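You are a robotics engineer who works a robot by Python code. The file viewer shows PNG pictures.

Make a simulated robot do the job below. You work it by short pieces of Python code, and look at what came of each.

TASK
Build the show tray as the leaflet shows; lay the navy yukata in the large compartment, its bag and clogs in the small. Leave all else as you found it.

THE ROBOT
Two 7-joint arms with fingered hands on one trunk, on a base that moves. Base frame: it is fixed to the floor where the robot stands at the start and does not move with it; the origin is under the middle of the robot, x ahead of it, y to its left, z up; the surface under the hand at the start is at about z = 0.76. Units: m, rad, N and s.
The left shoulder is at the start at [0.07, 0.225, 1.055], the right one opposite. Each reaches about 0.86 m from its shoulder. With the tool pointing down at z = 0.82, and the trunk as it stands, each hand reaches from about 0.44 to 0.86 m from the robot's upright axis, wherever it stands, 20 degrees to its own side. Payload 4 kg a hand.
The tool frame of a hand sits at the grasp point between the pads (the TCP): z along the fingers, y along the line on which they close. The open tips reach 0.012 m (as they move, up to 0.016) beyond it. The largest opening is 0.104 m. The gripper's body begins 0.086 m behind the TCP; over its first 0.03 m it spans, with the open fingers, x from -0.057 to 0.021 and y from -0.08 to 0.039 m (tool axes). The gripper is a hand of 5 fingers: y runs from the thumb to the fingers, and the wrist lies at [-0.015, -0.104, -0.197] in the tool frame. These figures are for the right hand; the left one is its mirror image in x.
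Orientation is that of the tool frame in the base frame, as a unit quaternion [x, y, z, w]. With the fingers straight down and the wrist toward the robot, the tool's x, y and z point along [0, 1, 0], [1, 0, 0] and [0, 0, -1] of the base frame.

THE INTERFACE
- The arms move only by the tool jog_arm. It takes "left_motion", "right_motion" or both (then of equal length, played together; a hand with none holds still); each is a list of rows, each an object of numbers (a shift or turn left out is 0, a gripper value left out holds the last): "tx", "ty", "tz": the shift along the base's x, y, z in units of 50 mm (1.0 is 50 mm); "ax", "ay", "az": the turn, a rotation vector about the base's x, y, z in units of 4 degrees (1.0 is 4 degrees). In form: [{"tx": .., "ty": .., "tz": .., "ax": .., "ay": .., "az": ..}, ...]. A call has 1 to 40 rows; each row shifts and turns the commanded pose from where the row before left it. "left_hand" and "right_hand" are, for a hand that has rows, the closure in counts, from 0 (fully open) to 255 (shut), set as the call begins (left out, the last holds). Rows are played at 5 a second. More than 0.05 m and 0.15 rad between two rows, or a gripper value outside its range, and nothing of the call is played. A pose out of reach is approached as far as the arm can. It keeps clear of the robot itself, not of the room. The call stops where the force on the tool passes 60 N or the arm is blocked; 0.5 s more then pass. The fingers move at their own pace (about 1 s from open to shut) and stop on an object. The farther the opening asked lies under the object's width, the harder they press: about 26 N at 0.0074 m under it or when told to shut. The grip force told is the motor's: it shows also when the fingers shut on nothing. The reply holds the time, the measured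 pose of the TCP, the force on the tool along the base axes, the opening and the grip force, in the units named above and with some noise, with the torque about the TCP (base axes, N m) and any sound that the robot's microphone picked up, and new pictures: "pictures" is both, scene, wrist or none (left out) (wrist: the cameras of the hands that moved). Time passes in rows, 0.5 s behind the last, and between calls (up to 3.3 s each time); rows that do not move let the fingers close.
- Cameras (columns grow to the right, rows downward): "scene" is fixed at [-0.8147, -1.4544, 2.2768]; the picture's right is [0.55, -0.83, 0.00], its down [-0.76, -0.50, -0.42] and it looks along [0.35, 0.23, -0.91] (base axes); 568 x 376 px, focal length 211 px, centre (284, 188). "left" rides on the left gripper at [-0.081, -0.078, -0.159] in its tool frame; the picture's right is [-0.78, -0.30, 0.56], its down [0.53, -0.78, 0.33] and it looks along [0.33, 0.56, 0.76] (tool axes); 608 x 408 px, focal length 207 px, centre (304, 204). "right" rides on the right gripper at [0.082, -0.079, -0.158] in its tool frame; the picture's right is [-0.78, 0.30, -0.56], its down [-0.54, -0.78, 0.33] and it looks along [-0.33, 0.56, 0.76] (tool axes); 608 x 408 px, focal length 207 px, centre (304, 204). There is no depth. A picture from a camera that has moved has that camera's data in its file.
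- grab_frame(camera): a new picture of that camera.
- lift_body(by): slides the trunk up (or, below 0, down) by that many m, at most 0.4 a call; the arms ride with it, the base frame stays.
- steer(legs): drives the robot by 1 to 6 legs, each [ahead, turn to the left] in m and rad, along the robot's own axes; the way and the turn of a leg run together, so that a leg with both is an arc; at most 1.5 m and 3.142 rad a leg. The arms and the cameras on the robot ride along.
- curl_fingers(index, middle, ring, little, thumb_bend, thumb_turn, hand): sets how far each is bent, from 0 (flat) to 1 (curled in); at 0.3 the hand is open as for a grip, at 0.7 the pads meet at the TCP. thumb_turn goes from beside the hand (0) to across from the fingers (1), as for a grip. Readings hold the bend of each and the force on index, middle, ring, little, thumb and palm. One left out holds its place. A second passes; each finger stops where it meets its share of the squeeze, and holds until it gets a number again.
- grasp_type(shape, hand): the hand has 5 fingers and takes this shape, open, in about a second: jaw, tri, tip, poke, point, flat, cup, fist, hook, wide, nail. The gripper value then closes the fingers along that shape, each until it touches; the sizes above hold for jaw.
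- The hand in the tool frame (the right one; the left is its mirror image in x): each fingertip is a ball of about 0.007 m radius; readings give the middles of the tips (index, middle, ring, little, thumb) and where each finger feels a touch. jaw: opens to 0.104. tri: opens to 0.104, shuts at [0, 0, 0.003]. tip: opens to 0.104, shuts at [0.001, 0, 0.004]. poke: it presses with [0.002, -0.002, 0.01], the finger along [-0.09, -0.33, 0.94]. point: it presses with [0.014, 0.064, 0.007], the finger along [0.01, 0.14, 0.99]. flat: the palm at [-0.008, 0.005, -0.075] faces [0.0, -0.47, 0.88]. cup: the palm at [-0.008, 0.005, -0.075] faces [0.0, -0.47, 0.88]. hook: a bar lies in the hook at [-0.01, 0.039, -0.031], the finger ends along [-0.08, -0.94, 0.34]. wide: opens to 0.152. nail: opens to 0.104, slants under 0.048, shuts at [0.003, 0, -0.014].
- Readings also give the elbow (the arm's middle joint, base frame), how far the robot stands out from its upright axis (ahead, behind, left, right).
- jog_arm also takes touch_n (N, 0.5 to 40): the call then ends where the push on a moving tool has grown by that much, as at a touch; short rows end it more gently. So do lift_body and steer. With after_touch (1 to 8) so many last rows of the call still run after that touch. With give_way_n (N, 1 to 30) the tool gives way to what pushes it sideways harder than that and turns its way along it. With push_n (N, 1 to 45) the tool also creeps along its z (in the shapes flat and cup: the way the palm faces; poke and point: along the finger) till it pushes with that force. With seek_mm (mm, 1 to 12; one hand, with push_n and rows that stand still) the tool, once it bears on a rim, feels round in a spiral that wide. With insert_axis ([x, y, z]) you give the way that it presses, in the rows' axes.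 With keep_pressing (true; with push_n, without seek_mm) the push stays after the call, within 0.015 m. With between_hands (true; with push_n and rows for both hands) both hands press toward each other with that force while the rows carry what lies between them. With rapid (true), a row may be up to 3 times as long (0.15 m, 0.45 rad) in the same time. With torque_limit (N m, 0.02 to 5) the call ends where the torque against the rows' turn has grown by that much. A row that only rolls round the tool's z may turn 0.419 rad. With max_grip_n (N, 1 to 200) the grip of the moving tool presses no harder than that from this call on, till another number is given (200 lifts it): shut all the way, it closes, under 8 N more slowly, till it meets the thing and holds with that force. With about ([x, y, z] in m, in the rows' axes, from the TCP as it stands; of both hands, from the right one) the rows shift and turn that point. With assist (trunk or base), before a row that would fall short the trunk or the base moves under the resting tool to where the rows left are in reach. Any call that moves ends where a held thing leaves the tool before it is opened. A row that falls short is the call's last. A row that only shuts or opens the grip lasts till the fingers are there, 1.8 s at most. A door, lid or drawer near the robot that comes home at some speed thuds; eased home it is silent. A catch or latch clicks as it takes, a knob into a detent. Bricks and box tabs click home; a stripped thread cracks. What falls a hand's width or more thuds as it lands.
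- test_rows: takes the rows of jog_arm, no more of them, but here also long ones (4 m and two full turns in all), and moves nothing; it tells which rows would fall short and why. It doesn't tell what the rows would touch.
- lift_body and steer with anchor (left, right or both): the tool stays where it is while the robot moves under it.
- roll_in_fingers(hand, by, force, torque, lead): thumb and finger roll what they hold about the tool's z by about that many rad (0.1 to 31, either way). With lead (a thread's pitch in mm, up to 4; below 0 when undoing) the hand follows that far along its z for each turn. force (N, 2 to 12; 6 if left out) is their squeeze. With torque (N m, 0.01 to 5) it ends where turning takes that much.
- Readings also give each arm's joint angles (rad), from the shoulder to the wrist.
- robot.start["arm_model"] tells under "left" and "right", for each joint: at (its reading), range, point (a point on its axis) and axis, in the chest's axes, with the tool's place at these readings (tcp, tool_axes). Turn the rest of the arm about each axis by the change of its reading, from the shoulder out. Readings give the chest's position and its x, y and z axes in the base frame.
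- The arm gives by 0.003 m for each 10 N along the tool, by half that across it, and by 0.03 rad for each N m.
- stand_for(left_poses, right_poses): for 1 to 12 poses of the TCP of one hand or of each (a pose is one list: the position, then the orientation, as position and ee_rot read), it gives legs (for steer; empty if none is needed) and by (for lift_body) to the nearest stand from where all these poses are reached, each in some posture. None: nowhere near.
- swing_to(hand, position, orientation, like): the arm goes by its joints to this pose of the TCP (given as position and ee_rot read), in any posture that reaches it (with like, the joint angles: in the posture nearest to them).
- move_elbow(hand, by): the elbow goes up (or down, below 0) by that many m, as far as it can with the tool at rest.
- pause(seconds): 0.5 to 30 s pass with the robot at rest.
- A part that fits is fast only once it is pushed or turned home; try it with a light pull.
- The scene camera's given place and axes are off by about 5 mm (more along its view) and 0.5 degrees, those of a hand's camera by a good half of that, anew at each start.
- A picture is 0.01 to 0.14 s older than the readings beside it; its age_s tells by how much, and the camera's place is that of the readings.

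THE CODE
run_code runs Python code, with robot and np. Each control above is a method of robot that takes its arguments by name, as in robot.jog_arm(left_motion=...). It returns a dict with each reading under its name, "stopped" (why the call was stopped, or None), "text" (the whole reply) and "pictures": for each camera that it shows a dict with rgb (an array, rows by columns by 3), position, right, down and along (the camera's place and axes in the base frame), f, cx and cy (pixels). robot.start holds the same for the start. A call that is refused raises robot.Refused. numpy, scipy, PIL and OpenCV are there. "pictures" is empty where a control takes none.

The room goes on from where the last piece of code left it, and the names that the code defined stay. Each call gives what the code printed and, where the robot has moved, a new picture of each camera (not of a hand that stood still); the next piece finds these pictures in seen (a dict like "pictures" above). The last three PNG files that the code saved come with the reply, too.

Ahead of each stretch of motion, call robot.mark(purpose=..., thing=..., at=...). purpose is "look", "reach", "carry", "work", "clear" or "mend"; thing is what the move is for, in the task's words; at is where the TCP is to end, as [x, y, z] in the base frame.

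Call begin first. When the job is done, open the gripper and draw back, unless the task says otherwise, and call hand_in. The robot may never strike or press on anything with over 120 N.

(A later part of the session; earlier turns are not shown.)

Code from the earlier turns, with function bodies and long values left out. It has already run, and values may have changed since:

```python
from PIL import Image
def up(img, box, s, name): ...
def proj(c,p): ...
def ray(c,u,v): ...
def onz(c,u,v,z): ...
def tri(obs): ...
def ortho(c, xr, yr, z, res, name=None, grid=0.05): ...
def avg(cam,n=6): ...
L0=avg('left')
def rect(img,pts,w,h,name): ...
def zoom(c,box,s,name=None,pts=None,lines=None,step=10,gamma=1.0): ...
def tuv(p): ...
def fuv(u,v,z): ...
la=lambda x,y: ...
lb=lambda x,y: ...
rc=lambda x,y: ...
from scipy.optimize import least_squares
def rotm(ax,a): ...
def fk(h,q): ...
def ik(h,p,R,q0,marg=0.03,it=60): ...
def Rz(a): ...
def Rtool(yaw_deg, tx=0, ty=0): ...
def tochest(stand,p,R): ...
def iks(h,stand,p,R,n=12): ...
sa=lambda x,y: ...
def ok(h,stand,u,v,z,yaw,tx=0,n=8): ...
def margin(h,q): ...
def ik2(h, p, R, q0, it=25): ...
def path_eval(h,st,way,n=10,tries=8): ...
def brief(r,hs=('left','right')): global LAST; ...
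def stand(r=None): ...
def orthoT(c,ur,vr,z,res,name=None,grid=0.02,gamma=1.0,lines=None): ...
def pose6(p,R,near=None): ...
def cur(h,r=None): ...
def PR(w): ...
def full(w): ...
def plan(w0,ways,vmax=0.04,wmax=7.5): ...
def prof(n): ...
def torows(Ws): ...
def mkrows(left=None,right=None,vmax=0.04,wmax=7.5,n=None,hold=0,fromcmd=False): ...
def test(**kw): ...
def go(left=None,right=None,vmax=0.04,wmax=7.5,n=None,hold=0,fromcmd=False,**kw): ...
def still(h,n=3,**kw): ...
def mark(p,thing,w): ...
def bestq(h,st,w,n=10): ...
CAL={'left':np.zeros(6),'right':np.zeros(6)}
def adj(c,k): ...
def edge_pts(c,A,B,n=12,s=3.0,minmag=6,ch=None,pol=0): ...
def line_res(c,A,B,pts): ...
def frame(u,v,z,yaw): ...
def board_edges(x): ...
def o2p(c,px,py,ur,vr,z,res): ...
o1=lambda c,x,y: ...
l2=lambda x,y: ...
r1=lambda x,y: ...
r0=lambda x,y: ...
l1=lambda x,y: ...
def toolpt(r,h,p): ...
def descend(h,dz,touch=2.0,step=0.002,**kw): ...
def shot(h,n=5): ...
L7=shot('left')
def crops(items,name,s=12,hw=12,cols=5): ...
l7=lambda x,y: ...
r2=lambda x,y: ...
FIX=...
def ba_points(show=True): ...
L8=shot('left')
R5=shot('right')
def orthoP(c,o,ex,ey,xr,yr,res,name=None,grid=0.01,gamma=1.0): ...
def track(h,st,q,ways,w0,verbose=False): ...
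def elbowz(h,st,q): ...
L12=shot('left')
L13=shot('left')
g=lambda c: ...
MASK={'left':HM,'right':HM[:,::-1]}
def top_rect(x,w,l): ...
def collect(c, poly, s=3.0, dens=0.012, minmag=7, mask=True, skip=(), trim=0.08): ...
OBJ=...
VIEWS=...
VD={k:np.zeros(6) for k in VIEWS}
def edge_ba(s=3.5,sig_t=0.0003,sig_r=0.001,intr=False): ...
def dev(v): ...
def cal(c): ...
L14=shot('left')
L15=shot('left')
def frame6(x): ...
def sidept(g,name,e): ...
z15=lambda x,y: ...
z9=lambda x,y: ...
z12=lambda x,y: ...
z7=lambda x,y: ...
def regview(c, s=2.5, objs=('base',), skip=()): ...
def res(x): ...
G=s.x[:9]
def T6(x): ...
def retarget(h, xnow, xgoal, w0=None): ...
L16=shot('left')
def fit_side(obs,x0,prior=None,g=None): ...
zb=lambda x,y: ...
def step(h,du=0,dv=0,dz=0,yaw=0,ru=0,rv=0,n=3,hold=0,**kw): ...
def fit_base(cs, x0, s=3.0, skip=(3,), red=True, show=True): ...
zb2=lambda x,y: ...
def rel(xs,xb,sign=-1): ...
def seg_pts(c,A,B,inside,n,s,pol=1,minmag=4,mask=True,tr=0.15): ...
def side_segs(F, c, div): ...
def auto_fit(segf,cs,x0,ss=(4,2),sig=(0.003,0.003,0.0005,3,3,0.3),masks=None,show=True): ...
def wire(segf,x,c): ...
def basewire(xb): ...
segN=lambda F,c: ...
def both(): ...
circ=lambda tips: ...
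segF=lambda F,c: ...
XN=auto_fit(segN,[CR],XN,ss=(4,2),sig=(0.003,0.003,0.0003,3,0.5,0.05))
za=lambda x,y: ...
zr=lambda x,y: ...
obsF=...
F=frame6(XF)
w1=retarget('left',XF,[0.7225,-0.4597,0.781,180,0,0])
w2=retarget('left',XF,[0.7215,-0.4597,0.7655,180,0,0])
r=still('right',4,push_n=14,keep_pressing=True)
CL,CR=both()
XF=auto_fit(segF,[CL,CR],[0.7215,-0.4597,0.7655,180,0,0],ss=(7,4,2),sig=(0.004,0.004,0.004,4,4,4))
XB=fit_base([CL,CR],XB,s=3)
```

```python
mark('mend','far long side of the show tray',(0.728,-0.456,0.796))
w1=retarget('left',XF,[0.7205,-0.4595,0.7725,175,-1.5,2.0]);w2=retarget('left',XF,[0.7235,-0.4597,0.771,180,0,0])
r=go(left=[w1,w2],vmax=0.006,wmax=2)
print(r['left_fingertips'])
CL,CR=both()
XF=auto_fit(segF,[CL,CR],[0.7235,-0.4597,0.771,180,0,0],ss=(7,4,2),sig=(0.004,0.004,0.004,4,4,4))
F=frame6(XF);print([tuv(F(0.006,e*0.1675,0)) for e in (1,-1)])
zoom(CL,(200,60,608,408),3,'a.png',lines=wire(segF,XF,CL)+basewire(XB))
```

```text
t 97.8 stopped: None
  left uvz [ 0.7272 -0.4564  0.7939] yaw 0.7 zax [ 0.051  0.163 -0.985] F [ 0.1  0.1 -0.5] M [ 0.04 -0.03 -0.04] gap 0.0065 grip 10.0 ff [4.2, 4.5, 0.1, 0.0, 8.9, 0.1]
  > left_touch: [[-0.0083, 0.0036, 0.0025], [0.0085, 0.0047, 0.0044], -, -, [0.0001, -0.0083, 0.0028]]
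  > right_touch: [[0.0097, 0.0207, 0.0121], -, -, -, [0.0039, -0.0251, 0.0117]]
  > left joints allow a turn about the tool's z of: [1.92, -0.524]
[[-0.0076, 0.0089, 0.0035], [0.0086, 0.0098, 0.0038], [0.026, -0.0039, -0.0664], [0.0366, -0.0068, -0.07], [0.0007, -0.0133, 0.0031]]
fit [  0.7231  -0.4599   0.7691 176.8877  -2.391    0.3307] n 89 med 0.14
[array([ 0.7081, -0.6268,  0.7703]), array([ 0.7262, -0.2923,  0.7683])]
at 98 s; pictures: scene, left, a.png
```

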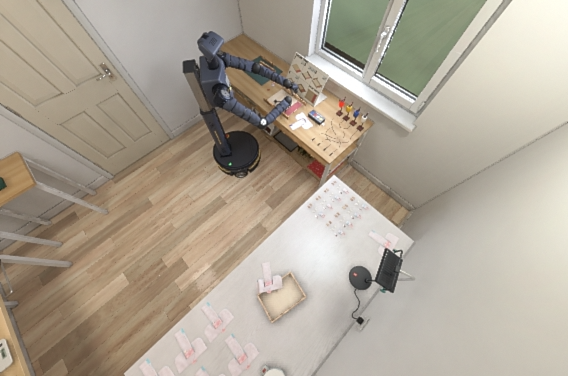

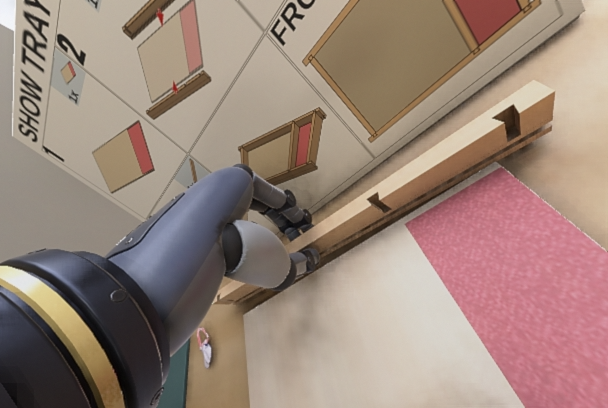

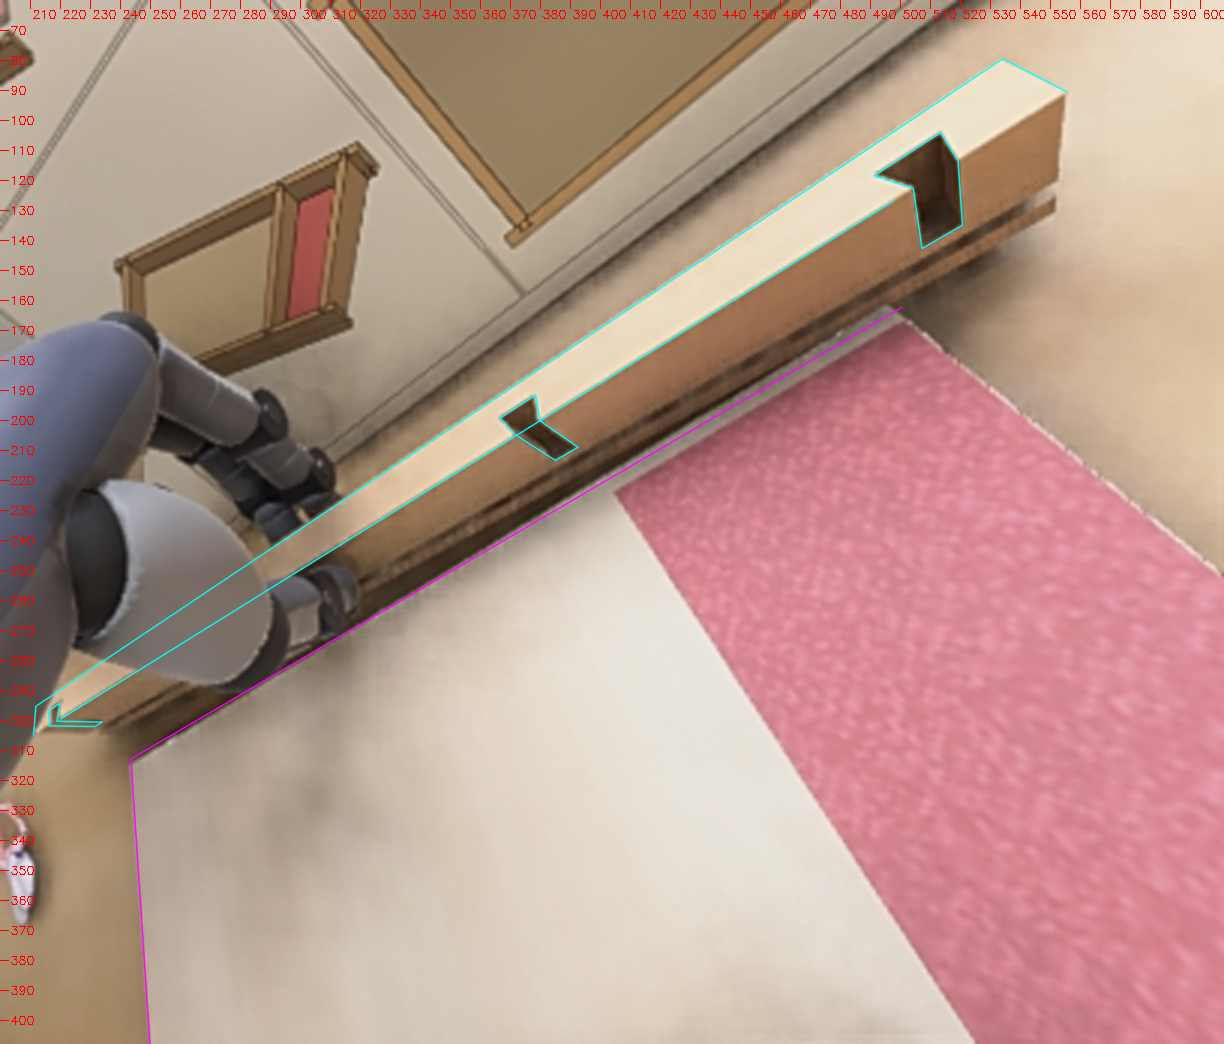

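```python
mark('carry','far long side of the show tray',(0.729,-0.456,0.785))
w1=retarget('left',XF,[0.7245,-0.4597,0.7695,180,0,0]);w2=retarget('left',XF,[0.7245,-0.4597,0.7645,180,0,0])
r=go(left=[w1,w2],vmax=0.004,wmax=1.5)
r=step('left',dz=-0.007,n=5,touch_n=2.5)
print(r['left_fingertips'])
CL,CR=both()
XF=auto_fit(segF,[CL,CR],[0.7245,-0.4597,0.7605,180,0,0],ss=(7,4,2),sig=(0.004,0.004,0.004,4,4,4))
XB=fit_base([CL,CR],XB,s=3)
rel(XF*[1,1,1,1,1,1],XB,sign=1) if False else None
F=frame6(XF);print([tuv(F(0.006,e*0.1675,0)) for e in (1,-1)])
zoom(CL,(200,60,608,408),3,'a.png',lines=wire(segF,XF,CL)+basewire(XB))
```

```text
t 99.5 stopped: None
  left uvz [ 0.7274 -0.4573  0.7896] yaw 3.6 zax [ 0.086  0.18  -0.98 ] F [-0.5 -0.  -0.5] M [-0.05  0.04  0.01] gap 0.0074 grip 10.1 ff [4.5, 5.3, 0.1, 0.0, 9.6, 0.0]
  > left_touch: [[-0.0084, 0.0042, 0.003], [0.0075, 0.005, 0.0028], -, -, [-0.0007, -0.0078, 0.0029]]
  > right_touch: [[0.0097, 0.0207, 0.0127], -, -, -, [0.004, -0.0248, 0.0122]]
  > left joints allow a turn about the tool's z of: [1.92, -0.349]
t 101.1 stopped: stopped in row 5 (left hand): the force on the tool changed by as much as was asked; the commanded pose now lies on the row's line, as far along as the tool got
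  left uvz [ 0.7276 -0.4571  0.7858] yaw 3.8 zax [ 0.084  0.178 -0.98 ] F [ 0.2  0.4 -0.3] M [-0.    0.02  0.  ] gap 0.0076 grip 9.7 ff [4.6, 5.3, 0.0, 0.0, 9.9, 0.0]
  > left_touch: [[-0.0081, 0.004, 0.003], [0.0079, 0.0043, 0.0029], -, -, [-0.0003, -0.0082, 0.0027]]
  > right_touch: [[0.0094, 0.0191, 0.0117], -, -, -, [0.0031, -0.023, 0.0121]]
  > left joints allow a turn about the tool's z of: [1.92, -0.349]
  > stopped in row 5 (left hand): the force on the tool changed by as much as was asked; the commanded pose now lies on the row's line, as far along as the tool got
[[-0.0076, 0.0089, 0.0035], [0.0087, 0.0093, 0.003], [0.026, -0.0039, -0.0664], [0.0366, -0.0068, -0.07], [-0.0006, -0.0133, 0.0036]]
fit [  0.7259  -0.461    0.7615 181.9455   0.5193  -0.0251] n 92 med 0.19
base [ 0.6002 -0.4552  0.7696  0.287 ] [(1, 11), (2, 7), (1, 11), (2, 18)] 0.11
[array([ 0.7256, -0.6286,  0.7614]), array([ 0.7142, -0.2938,  0.7615])]
at 101 s; pictures: scene, left, a.png
```

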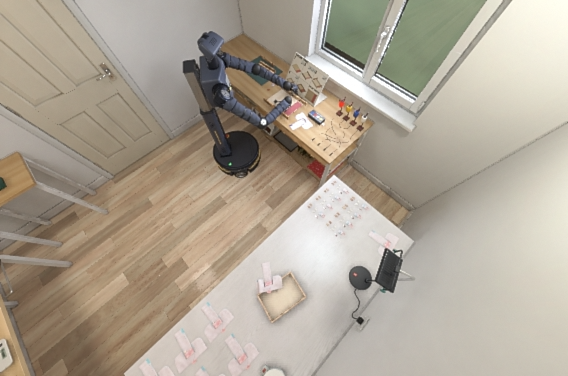

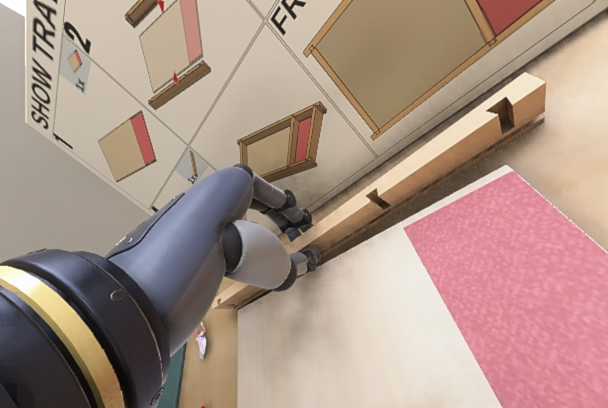

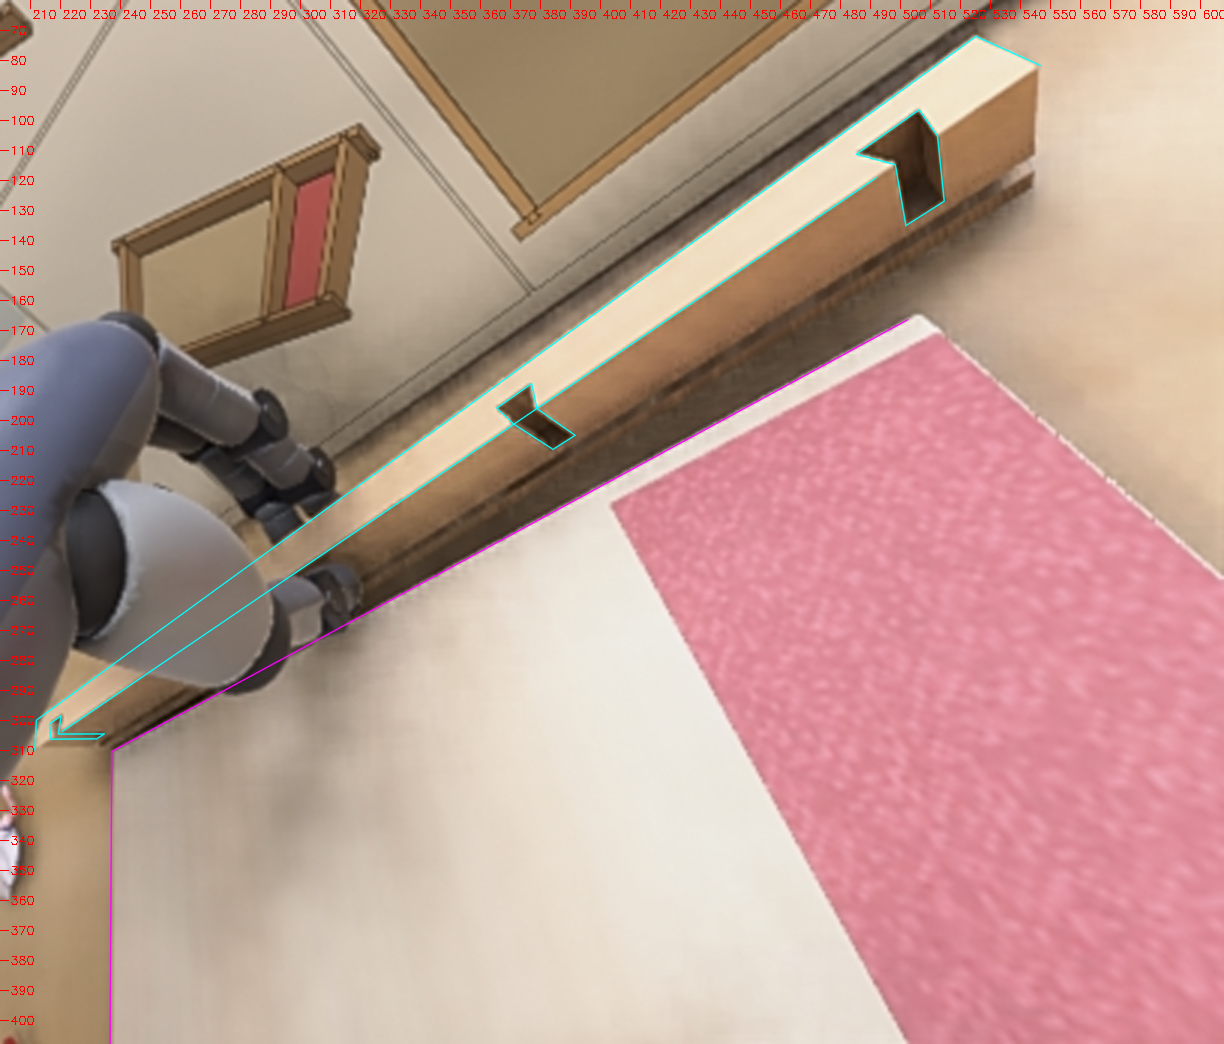

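```python
REDCH=np.array([1.0,-1.0,0.0])
FELT=dict(rs=-0.078,rw=0.2078,re=-0.1440)
def felt_edges(xb,f=None):
    f=f or FELT;B=frame(*xb);w=f['rw']/2;o=B(0,0);ea=B(1,0)-o;eb=B(0,1)-o
    return [(B(-w,f['rs']),B(w,f['rs']),-eb),(B(-w,f['re']),B(w,f['re']),eb),(B(w,f['rs']),B(w,f['re']),-ea),(B(-w,f['rs']),B(-w,f['re']),ea)]
def felt_pts(c,A,B,ins,n,s):
    pts=[]
    for t in np.linspace(0.06,0.94,n):
        p=A+(B-A)*t
        if (p-c['position'])@c['along']<0.03: continue
        a=proj(c,p)
        if not(8<a[0]<600 and 8<a[1]<400) or MASK[c['hand']][int(a[1]),int(a[0])]: continue
        d=proj(c,p+(B-A)*1e-2)-a;nn=np.array([-d[1],d[0]]);sg=np.sign((proj(c,p+ins*1e-3)-a)@nn)
        e=edge_pts(c,p,p+(B-A)*1e-2,n=1,s=s,minmag=9,ch=REDCH,pol=sg)
        if len(e):
            q=e[0]-sg*4*nn/np.linalg.norm(nn);px=c['rgb'][int(q[1]),int(q[0])].astype(int)
            q=e[0]+sg*3*nn/np.linalg.norm(nn);pi=c['rgb'][int(q[1]),int(q[0])].astype(int)
            if px.sum()>250 and pi[0]-pi[1]>45 and pi[2]>pi[1]-5: pts.append(e[0])
    return np.array(pts).reshape(-1,2)
xb0=OBJ['base']['x'];acc=[[],[],[],[]]
for k in ('L1','L2','L3','R1','R6','R7','R8','L11'):
    c=adj(VIEWS[k][0],CAL[VIEWS[k][0]['hand']]+VD[k]);B=frame(*xb0);o=B(0,0);ea=B(1,0)-o;eb=B(0,1)-o;row=[]
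    for i,(A,Bb,ins) in enumerate(felt_edges(xb0)):
        p=felt_pts(c,A,Bb,ins,16,3)
        row.append(np.median([(onz(c,*q,xb0[2])-o)@(eb if i<2 else ea) for q in p])*1000 if len(p)>2 else np.nan)
    print(k,np.round(row,1))
```

```text
L1 [ -79.2 -144.4  104.2 -104.5]
L2 [ -80.  -145.7    nan -104.7]
L3 [ -79.7 -145.1    nan -104.6]
R1 [ -77.7 -143.     nan -104. ]
R6 [ -78.  -143.2  104.6    nan]
R7 [ -77.6 -143.5  105.     nan]
R8 [ -77.8 -143.4  104.7 -104.7]
L11 [ -80.3 -145.1  103.6 -104.9]
at 101 s; pictures: none, as the robot has not moved
```

```python
FELT=dict(rs=-0.0787,rw=0.209,re=-0.1442)
for k,c in (('L15',L15),('L16',L16)): VIEWS[k]=(c,['base']);VD[k]=np.zeros(6)
def base_cam(c): return adj(c,0.45*dev(c)) if c.get('quat') is not None else c
VD={k:np.zeros(6) for k in VIEWS}
def edge_ba2(s=3.0,sig_t=0.0003,sig_r=0.001):
    names=list(OBJ);vk=list(VIEWS);obs=[];BC={k:base_cam(VIEWS[k][0]) for k in vk}
    for k in vk:
        c,os_=VIEWS[k];cc=adj(BC[k],CAL[c['hand']]+VD[k])
        for n in os_:
            o=OBJ[n]
            for i,p in collect(cc,top_rect(o['x'],o['w'],o['l']),s=s,skip=(0,2) if n[0]=='E' else (0,) if n=='base' else ()).items(): obs.append((k,n,i,p))
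            if n=='base':
                for i,(A,B,ins) in enumerate(felt_edges(o['x'])):
                    p=felt_pts(cc,A,B,ins,14 if i<2 else 5,s)
                    if len(p): obs.append((k,'felt',i,p))
    x0=np.r_[CAL['left'],CAL['right'],np.concatenate([VD[k] for k in vk]),np.concatenate([OBJ[n]['x'] for n in names]),OBJ['base']['w'],FELT['rs'],OBJ['P1']['w'],OBJ['P1']['l'],FELT['rw'],OBJ['base']['l']]
    o1=12+6*len(vk);o2=o1+4*len(names)
    def unpack(x):
        O={}
        for j,n in enumerate(names):
            w,l=(x[o2],x[o2+5]) if n=='base' else (x[o2+2],x[o2+3] if n[0]=='P' else 0.2075)
            O[n]=dict(x=x[o1+4*j:o1+4*j+4],w=w,l=l)
        return O,dict(rs=x[o2+1],rw=x[o2+4],re=-x[o2+5]/2+0.0003)
    def res(x,per=False):
        K={'left':x[:6],'right':x[6:12]};O,f=unpack(x)
        C={k:adj(BC[k],K[BC[k]['hand']]+x[12+6*j:18+6*j]) for j,k in enumerate(vk)}
        E={}
        for n in names:
            Pn=top_rect(O[n]['x'],O[n]['w'],O[n]['l']);E[n]=[(Pn[i],Pn[(i+1)%4]) for i in range(4)]
        E['felt']=[(a,b) for a,b,_ in felt_edges(O['base']['x'],f)]
        out=[line_res(C[k],*E[n][i],p)/0.35 for k,n,i,p in obs]
        if per: return out
        ex=[]
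        for c,p,uv in FIX: ex+=list((proj(adj(base_cam(c),K[c['hand']]),p)-uv)/1.0)
        for k in K.values(): ex+=list(k[:3]/0.003)+list(k[3:]/0.005)
        for j,k in enumerate(vk):
            m=1 if VIEWS[k][0].get('quat') is not None else 1.4
            ex+=list(x[12+6*j:15+6*j]/sig_t/m)+list(x[15+6*j:18+6*j]/sig_r/m)
        ex.append((O['base']['x'][2]-0.770)/0.0005)
        for n in names:
            if n!='base': ex.append((O[n]['x'][2]-O['P1']['x'][2])/0.0002)
            if n[0]=='E': ex.append((O[n]['x'][1]-OBJ[n]['x'][1])/0.001)
        r=np.concatenate(out);r=np.sign(r)*np.sqrt(np.log1p(r*r/2)*2)*0.6
        return np.r_[r,ex]
    sc=np.full(len(x0),0.001);sc[o1+3:o2:4]=0.1
    sol=least_squares(res,x0,x_scale=sc,max_nfev=15);x=sol.x
    CAL['left']=x[:6];CAL['right']=x[6:12]
    for j,k in enumerate(vk): VD[k]=x[12+6*j:18+6*j]
    O,f=unpack(x);OBJ.update(O);FELT.update(f);print('cal',x[:6],x[6:12],'cost',sol.cost)
    return obs,res(x,True)
obs,rs=edge_ba2(3.0)
for n,o in OBJ.items(): print(n,np.array(o['x']),round(o['w'],4),round(o['l'],4))
print(FELT)
for k in VIEWS:
    r_=np.concatenate([r for (kk,_,_,_),r in zip(obs,rs) if kk==k])*0.35
    print(k,len(r_),'med|r| %.2f'%np.median(np.abs(r_)),(VD[k]*1000).round(1))
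```

```text
cal [ 0.0009  0.0002  0.0034  0.0029  0.003  -0.0029] [ 0.0035  0.0002  0.001  -0.0017  0.0032 -0.002 ] cost 91.35074075710553
base [ 0.5932 -0.4564  0.7697  0.0129] 0.2188 0.289
P1 [ 0.6456  0.0542  0.8001 -2.3789] 0.0123 0.3355
P2 [ 0.6825  0.0497  0.8001 -0.8168] 0.0123 0.3355
P2b [0.7341 0.0147 0.8001 0.3088] 0.0123 0.3355
E1 [ 0.7775 -0.008   0.8001  3.2929] 0.0123 0.2075
E2 [0.8137 0.0135 0.8001 3.6937] 0.0123 0.2075
{'rs': np.float64(-0.07889771767168732), 'rw': np.float64(0.20879044141665098), 're': np.float64(-0.144214774805031)}
L0 181 med|r| 0.08 [-0.1 -0.  -0.2  1.2 -0.3 -0. ]
L1 68 med|r| 0.08 [-0.2 -0.   0.6  0.5 -1.5 -0. ]
L2 40 med|r| 0.09 [-0.1  0.8  0.4 -1.1  0.2  0.6]
L3 38 med|r| 0.09 [-0.  -0.  -0.2 -0.3 -0.3  0.3]
L6 40 med|r| 0.15 [ 0.5 -0.7 -0.4  1.   1.  -0.6]
L7 59 med|r| 0.08 [ 0.4 -0.1  0.1  0.2  0.9  0.1]
L8 89 med|r| 0.08 [-0.7  0.   0.3 -0.3 -1.6  0.7]
L10 110 med|r| 0.10 [-0.7  0.   0.3 -0.4 -1.6  0.7]
L11 155 med|r| 0.07 [ 0.2 -0.1  0.   0.2  0.7 -0.8]
L12 123 med|r| 0.07 [-0.4 -0.1 -0.2  0.8 -0.8 -0.1]
L13 118 med|r| 0.08 [ 0.5  0.4 -0.  -1.1  1.1 -0.1]
R0 134 med|r| 0.06 [ 0.2 -0.2  0.   0.4  0.5 -1. ]
R1 27 med|r| 0.12 [ 0.3 -0.   0.2 -0.5  1.4  1. ]
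R2 32 med|r| 0.18 [-0.   0.3  0.  -0.4 -0.5 -0.4]
R3 16 med|r| 0.15 [-0.6 -0.3 -0.1  0.3 -1.1  0.6]
R5 100 med|r| 0.05 [-0.2 -0.1 -0.1  0.3 -0.8 -0.9]
R6 34 med|r| 0.11 [ 0.3 -0.   0.1  0.4  0.8  0.3]
R7 31 med|r| 0.11 [ 0.  -0.1 -0.   0.1  0.1  0.5]
R8 47 med|r| 0.08 [ 0.   0.1  0.  -0.1  0.2 -0.2]
L15 31 med|r| 0.08 [ 0.2 -0.3 -0.1  0.6  0.8 -0.7]
L16 29 med|r| 0.06 [ 0.1  0.2 -0.1 -0.3  0.3  0.1]
at 101 s; pictures: none, as the robot has not moved
```

```python
def fit_base(cs,x0,s=3.0,skip=(0,3),fskip=(),show=True):
    x=np.array(x0,float);x0=x.copy();w,l=OBJ['base']['w'],OBJ['base']['l']
    for it,ss in enumerate((s,2.5)):
        Pn=top_rect(x,w,l);ob=[]
        for c in cs:
            ob+=[(c,i,p) for i,p in collect(c,Pn,s=ss,skip=skip).items()]
            for i,(A,B,ins) in enumerate(felt_edges(x)):
                if i in fskip: continue
                p=felt_pts(c,A,B,ins,20 if i<2 else 5,ss)
                if len(p): ob.append((c,4+i,p))
        def res(y,raw=False):
            xx=[y[0],y[1],x[2],y[2]];Pn=top_rect(xx,w,l);E=[(Pn[i],Pn[(i+1)%4]) for i in range(4)]+[(a,b) for a,b,_ in felt_edges(xx)]
            r=np.concatenate([line_res(c,*E[i],p) for c,i,p in ob])
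            if raw: return r
            r=r/0.3;return np.r_[np.sign(r)*np.sqrt(np.log1p(r*r/2)*2),(y-x0[[0,1,3]])/[0.004,0.004,2]]
        so=least_squares(res,x[[0,1,3]],x_scale=[.001,.001,.3]);x[[0,1,3]]=so.x
    if show: print('base',x,[(i,len(p)) for c,i,p in ob],np.median(np.abs(res(so.x,True))).round(2))
    return x
def rel(xs,xb):
    F=frame6(xs);B=frame(*xb);o=B(0,0);ea=B(1,0)-o;eb=B(0,1)-o;out=[]
    for e in (1,-1):
        p=F(G[2]/2,e*0.1445,0.008);out.append(((p-o)@eb,OBJ['base']['w']/2-abs((p-o)@ea)))
    out.sort(reverse=True)
    print('  depth left %.1f right %.1f mm; offset along %.2f mm; lean %.1f'%(out[0][1]*1000,out[1][1]*1000,(out[0][0]+out[1][0])*500,xs[4]))
XB[2]=0.7697
xbl=fit_base([CL],XB,s=5);xbr=fit_base([CR],XB,s=5,fskip=(3,))
rel(auto_fit(segF,[CL],XF,ss=(3,2),sig=(0.004,0.004,0.0005,4,1,0.1)),xbl)
XN=auto_fit(segN,[CR],XN,ss=(4,2),sig=(0.003,0.003,0.0003,3,0.5,0.05));rel(XN,xbr)
```

```text
base [ 0.6005 -0.4567  0.7697  0.2145] [(1, 11), (2, 7), (4, 9), (5, 4), (6, 5)] 0.22
base [ 0.6011 -0.4553  0.7697  0.792 ] [(1, 11), (2, 18), (4, 3), (5, 2)] 0.11
fit [  0.7261  -0.4611   0.7612 181.8819   0.4682   0.0565] n 53 med 0.15
  depth left -6.1 right -14.5 mm; offset along -5.03 mm; lean 0.5
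fit [ 0.4875 -0.4593  0.7612  0.2035 -0.3097 -0.0641] n 62 med 0.12
  depth left 3.0 right 0.0 mm; offset along -2.53 mm; lean -0.3
at 101 s; pictures: none, as the robot has not moved
```

```python
mark('work','far long side of the show tray',(0.712,-0.4555,0.785))
r=step('left',du=-0.009,dv=0.0016,dz=-0.0006,yaw=-1.7,n=3)
r=step('left',du=-0.010,n=10,touch_n=4)
CL,CR=both()
xbl=fit_base([CL],xbl,s=4)
XF=auto_fit(segF,[CL],[xbl[0]+0.1107,-0.4595,0.7612,180+xbl[3],0,0],ss=(6,3,2),sig=(0.004,0.004,0.0005,4,2,0.1));rel(XF,xbl)
XN=auto_fit(segN,[CR],XN,ss=(4,2),sig=(0.003,0.003,0.0003,3,0.5,0.05))
zoom(CL,(200,60,608,408),3,'a.png',lines=wire(segF,XF,CL)+basewire(xbl))
zoom(CL,(460,70,570,180),9,'b.png')
zoom(CR,(140,0,430,408),3,'c.png')
```

```text
t 102.2 stopped: None
  left uvz [ 0.718  -0.4553  0.7864] yaw 2.4 zax [ 0.091  0.176 -0.98 ] F [-0.2 -0.5  0.5] M [-0.04  0.    0.03] gap 0.0076 grip 10.8 ff [5.0, 4.9, 0.1, 0.0, 9.7, 0.1]
  > left_touch: [[-0.0082, 0.0041, 0.0026], [0.009, 0.0034, 0.0032], -, -, [-0.0008, -0.0076, 0.0033]]
  > right_touch: [[0.0109, 0.0218, 0.0115], -, -, -, [0.0035, -0.0219, 0.0126]]
  > left joints allow a turn about the tool's z of: [1.92, -0.524]
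t 105.0 stopped: stopped in row 10 (left hand): the force on the tool changed by as much as was asked; the commanded pose now lies on the row's line, as far along as the tool got
  left uvz [ 0.7109 -0.454   0.7859] yaw 2.4 zax [ 0.091  0.176 -0.98 ] F [2.5 1.6 0.5] M [ 0.02 -0.03  0.01] gap 0.0076 grip 9.7 ff [5.5, 5.6, 0.0, 0.0, 8.7, 0.0]
  > left_touch: [[-0.0078, 0.0041, 0.0039], [0.0082, 0.0051, 0.0028], -, -, [-0.0003, -0.007, 0.0031]]
  > right_touch: [[0.0097, 0.0204, 0.0123], -, -, -, [0.004, -0.0255, 0.0118]]
  > left joints allow a turn about the tool's z of: [2.094, -0.524]
  > stopped in row 10 (left hand): the force on the tool changed by as much as was asked; the commanded pose now lies on the row's line, as far along as the tool got
base [ 0.6005 -0.4559  0.7697  0.3614] [(2, 8), (4, 10), (5, 6)] 0.15
fit [  0.7098  -0.4583   0.7609 180.3765   2.7413   0.0436] n 52 med 0.19
  depth left 6.4 right 6.3 mm; offset along -3.08 mm; lean 2.7
fit [ 0.4872 -0.4601  0.7605  0.1886 -0.2306 -0.1151] n 62 med 0.13
at 105 s; pictures: scene, left, a.png, b.png, c.png
```

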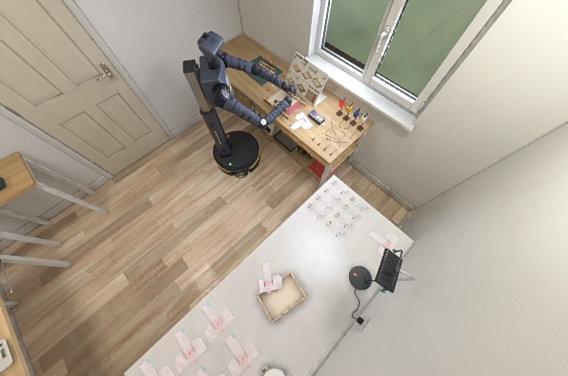

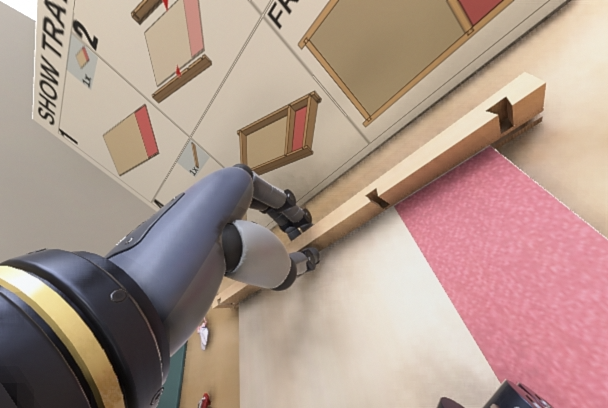

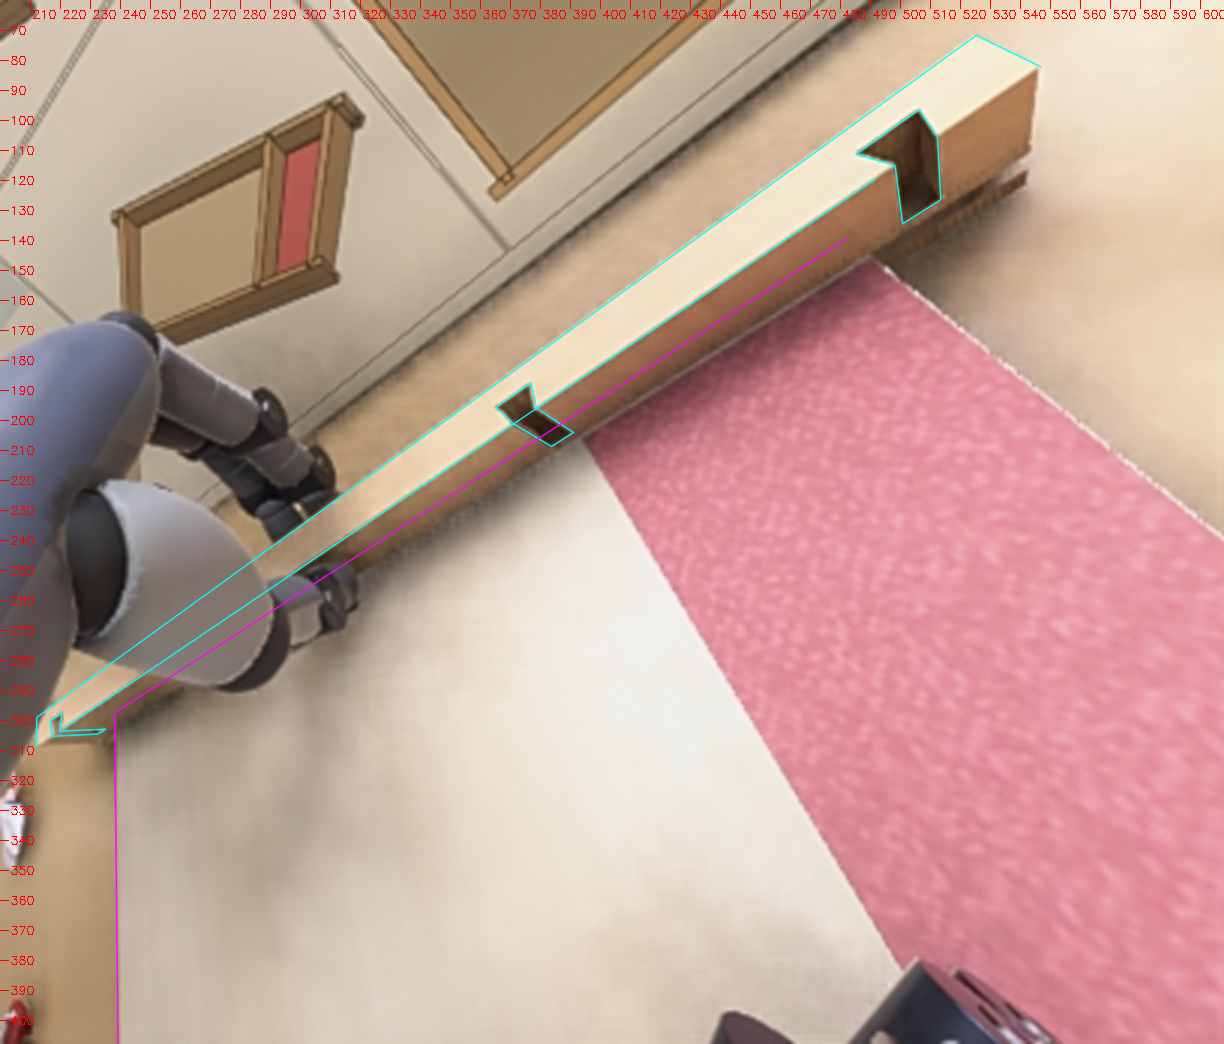

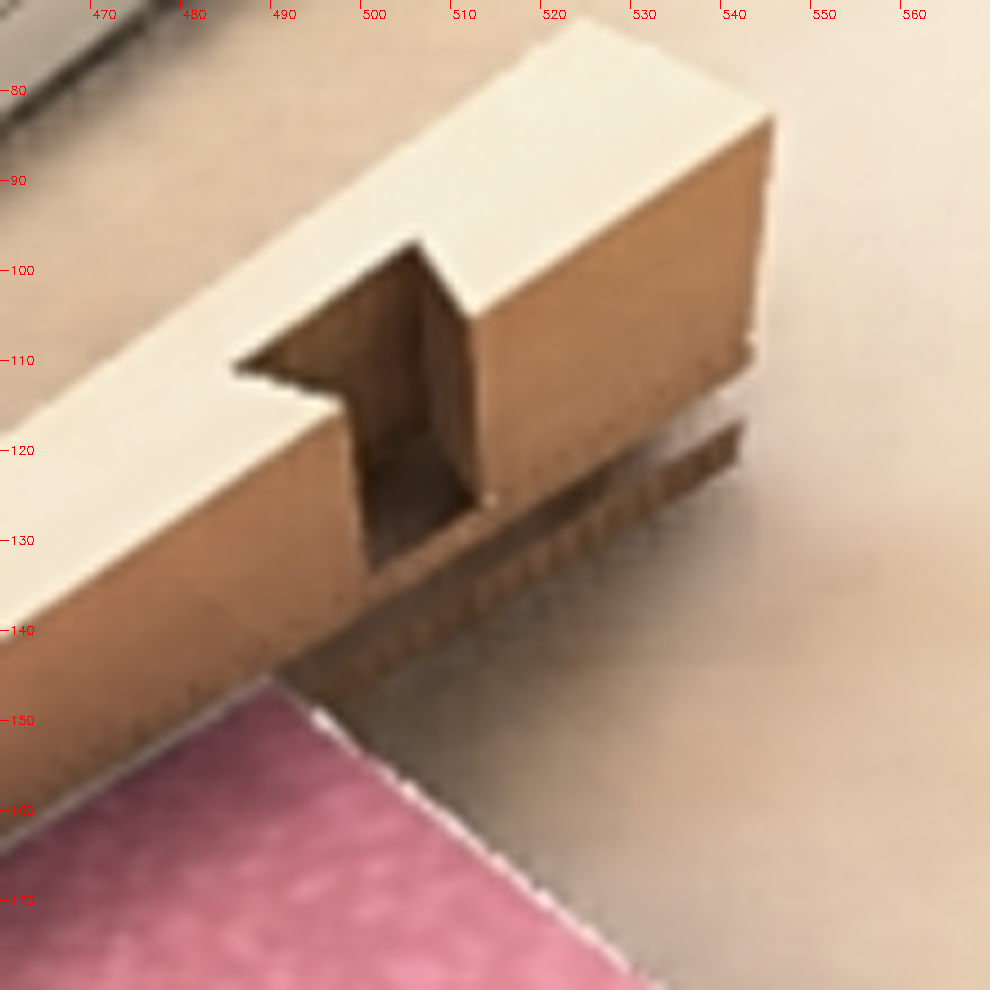

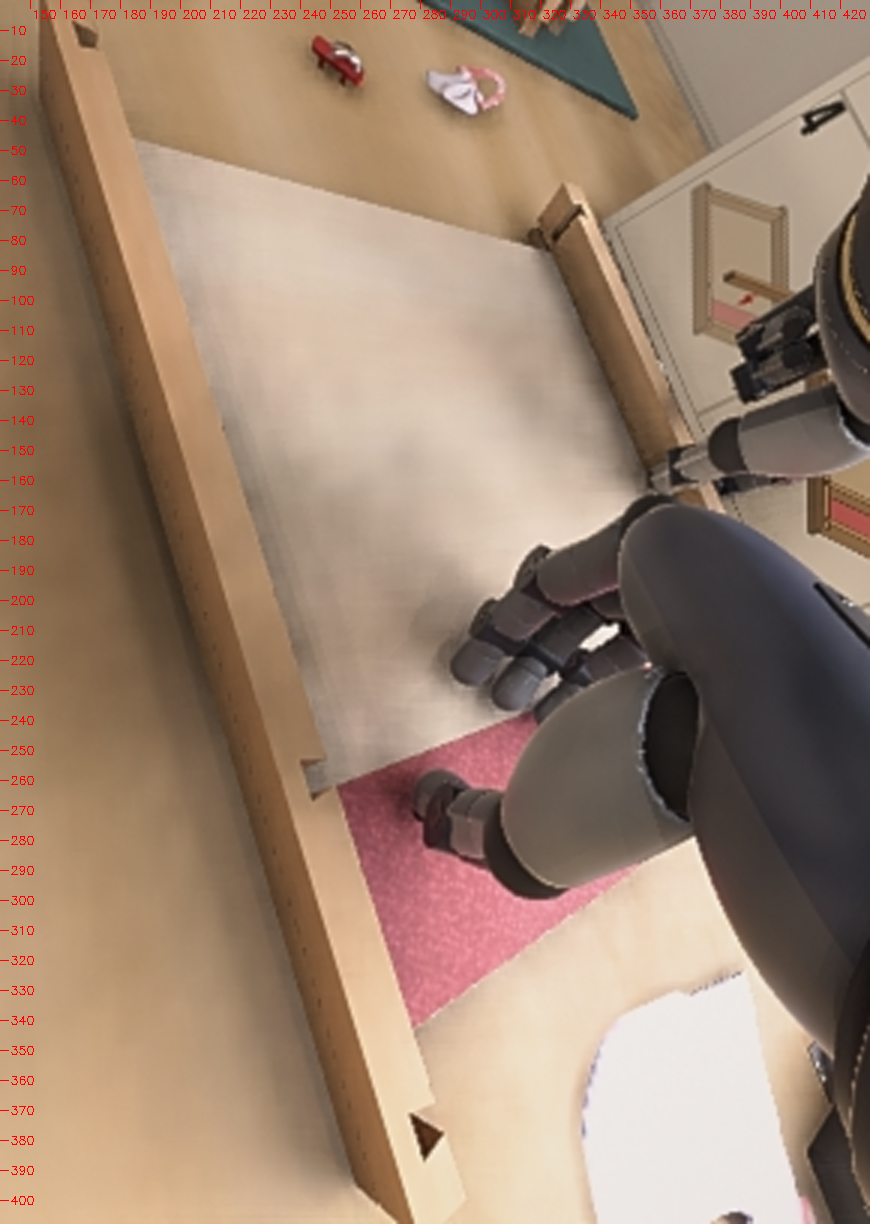

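```python
CLF,CRF=CL,CR
a=zoom(L7,(185,340,270,408),10,gamma=0.75)
b=zoom(L14,(345,85,430,153),10,gamma=0.75)
Image.fromarray(np.vstack([a,b])).save('a.png')
a=zoom(L13,(355,105,435,165),10,gamma=0.75);b=zoom(L12,(360,65,440,125),10,gamma=0.75)
Image.fromarray(np.vstack([a,b])).save('b.png')
a=zoom(L8,(245,325,315,408),10,gamma=0.75);b=zoom(R5,(85,0,155,83),10,gamma=0.75)
Image.fromarray(np.hstack([a,b])).save('c.png')
```

```text
at 105 s; pictures: a.png, b.png, c.png
```

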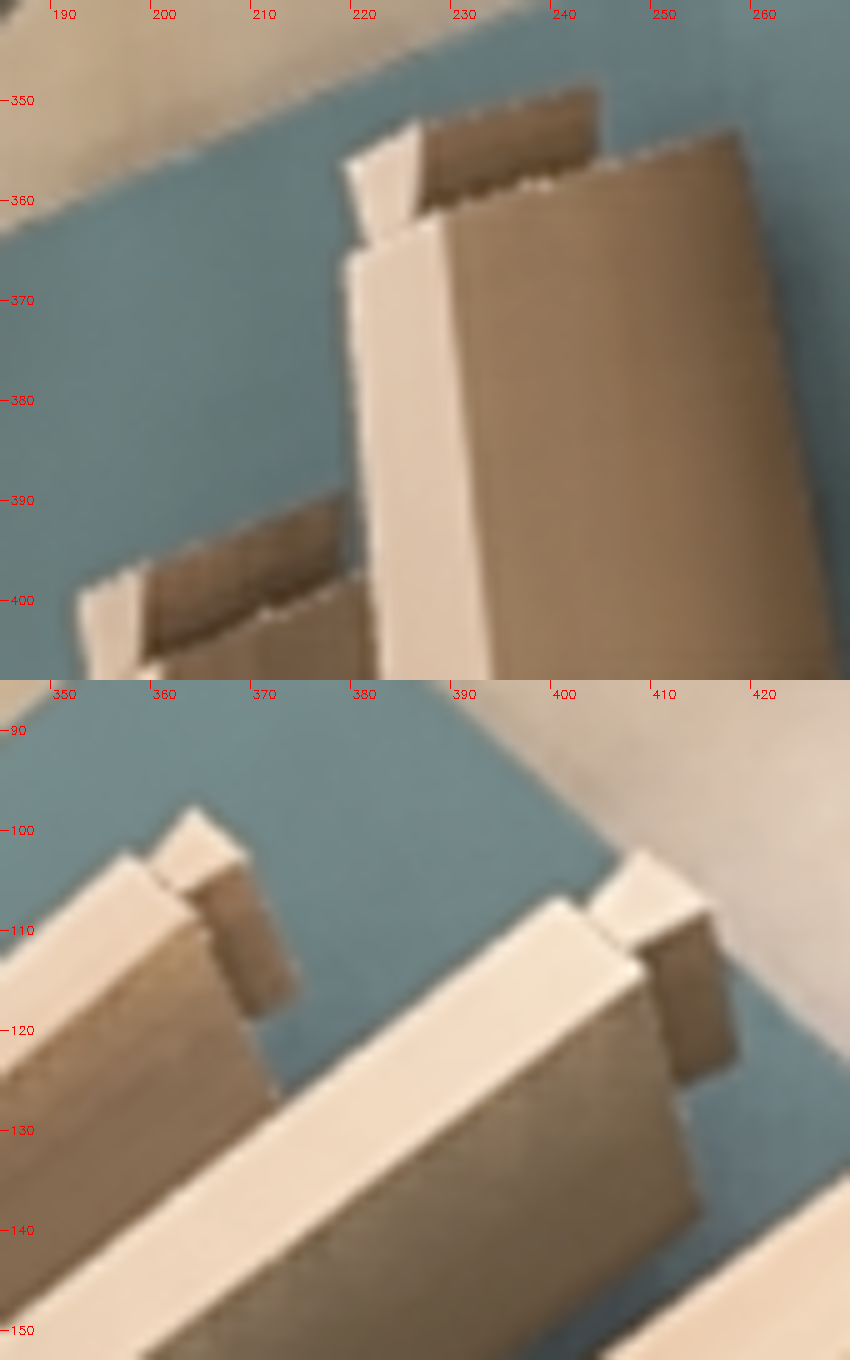

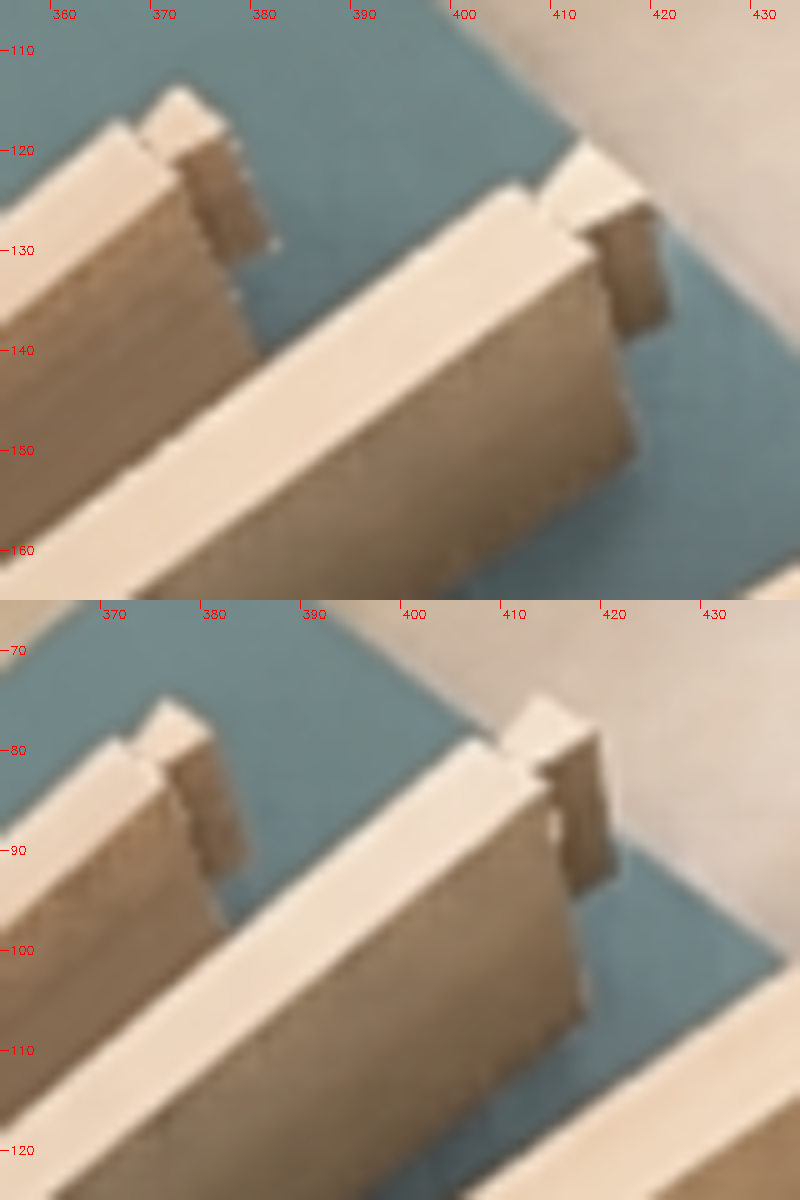

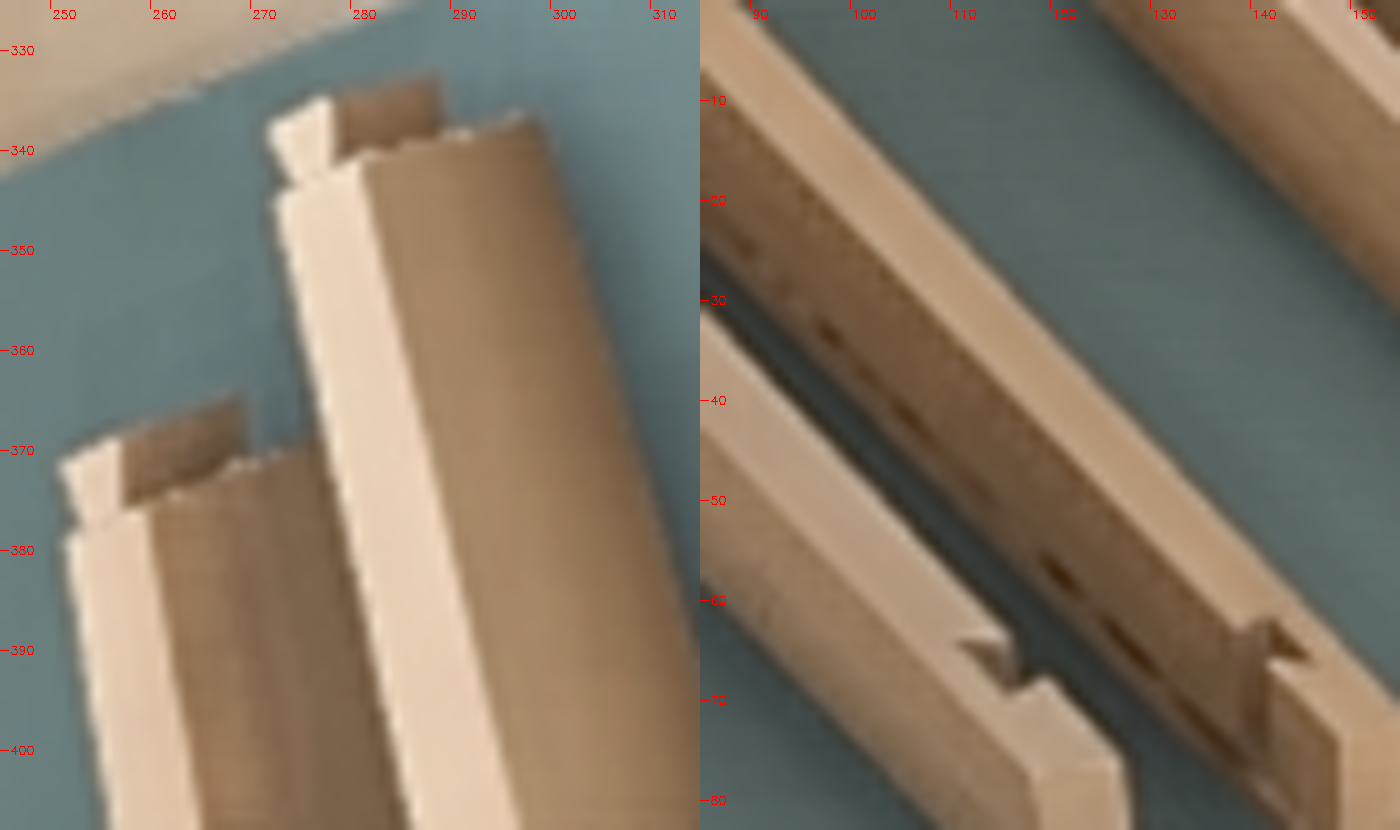

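```python
def endpt(g,name,e,s):
    # e: which end (+1/-1 along b), s: which face (+1/-1 along a)
    Ls,H,t,lt,wt,wn,zb,wtb,ltb=g
    return {'tt':(s*wt/2,e*(Ls/2+lt),H),'nk':(s*wn/2,e*Ls/2,H),'sh':(s*t/2,e*Ls/2,H),'tb':(s*wtb/2,e*(Ls/2+ltb),zb),'bb':(s*t/2,e*Ls/2,0),'nb':(s*(wn-wt+wtb)/2,e*Ls/2,zb)}[name]
def Zp(o,x,y): return (o[0]+x/10,o[1]+y/10)
D={'L7':((185,340),[('tt',1,343,160),('tt',-1,422,118),('nk',-1,415,218),('nk',1,372,245),('sh',1,343,255),('sh',-1,443,210),('tb',-1,600,80),('bb',-1,740,128)]),
'L14':((345,85),[('tt',1,641,165),('tt',-1,714,227),('nk',-1,632,268),('nk',1,587,232),('sh',1,560,213),('sh',-1,648,292),('tb',-1,742,377),('bb',-1,705,532)]),
'L13':((355,105),[('tt',1,585,135),('tt',-1,655,202),('nk',-1,582,232),('nk',1,537,205),('sh',1,517,180),('sh',-1,598,254),('tb',-1,673,320),('bb',-1,638,457)]),
'L8':((245,325),[('tt',1,266,125),('tt',-1,331,93),('sh',1,274,197),('sh',-1,363,158),('tb',-1,440,75),('bb',-1,540,112),('nk',-1,333,165),('nk',1,290,185)])}
cams={k:cal(v) for k,v in dict(L7=L7,L14=L14,L13=L13,L8=L8).items()}
def res(x):
    g=np.r_[0.209,x[:8]];out=[]
    for j,(k,(o,pts)) in enumerate(D.items()):
        F=frame6([0.7775+x[8+2*j],-0.008+x[9+2*j],0.8001-g[1],3.29,0,0])
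        for n,s_,a,b in pts: out+=list(proj(cams[k],F(*endpt(g,n,-1,s_)))-Zp(o,a,b))
    return np.r_[np.array(out)/0.3,(g[8]-g[3])/0.001]
s=least_squares(res,np.r_[0.034,0.012,0.006,0.009,0.006,0.014,0.009,0.006,np.zeros(8)],x_scale=0.001)
cov=np.linalg.inv(s.jac.T@s.jac);print('H,t,lt,wt,wn,zb,wtb,ltb',(s.x[:8]*1000).round(2),(np.sqrt(np.diag(cov))[:8]*1000).round(2),(s.x[8:]*1000).round(1),s.fun.std())
GE=np.r_[0.209,s.x[:8]]
c0=adj(L0,CAL['left']+VD['L0'])
a=orthoT(c0,(0.755,0.83),(0.085,0.135),0.8001,0.0001,None,grid=0.005);b=orthoT(c0,(0.755,0.83),(-0.13,-0.08),0.8001,0.0001,None,grid=0.005)
Image.fromarray(np.hstack([a,b])).save('a.png')
```

```text
H,t,lt,wt,wn,zb,wtb,ltb [33.38 11.9   6.41  9.89  5.81 13.68  7.87  6.28] [0.29 0.23 0.1  0.24 0.24 0.79 1.25 0.24] [ 1.2 -1.9 -0.4 -2.   0.9 -1.6 -1.5 -1.4] 1.035567090645293
at 105 s; pictures: a.png
```

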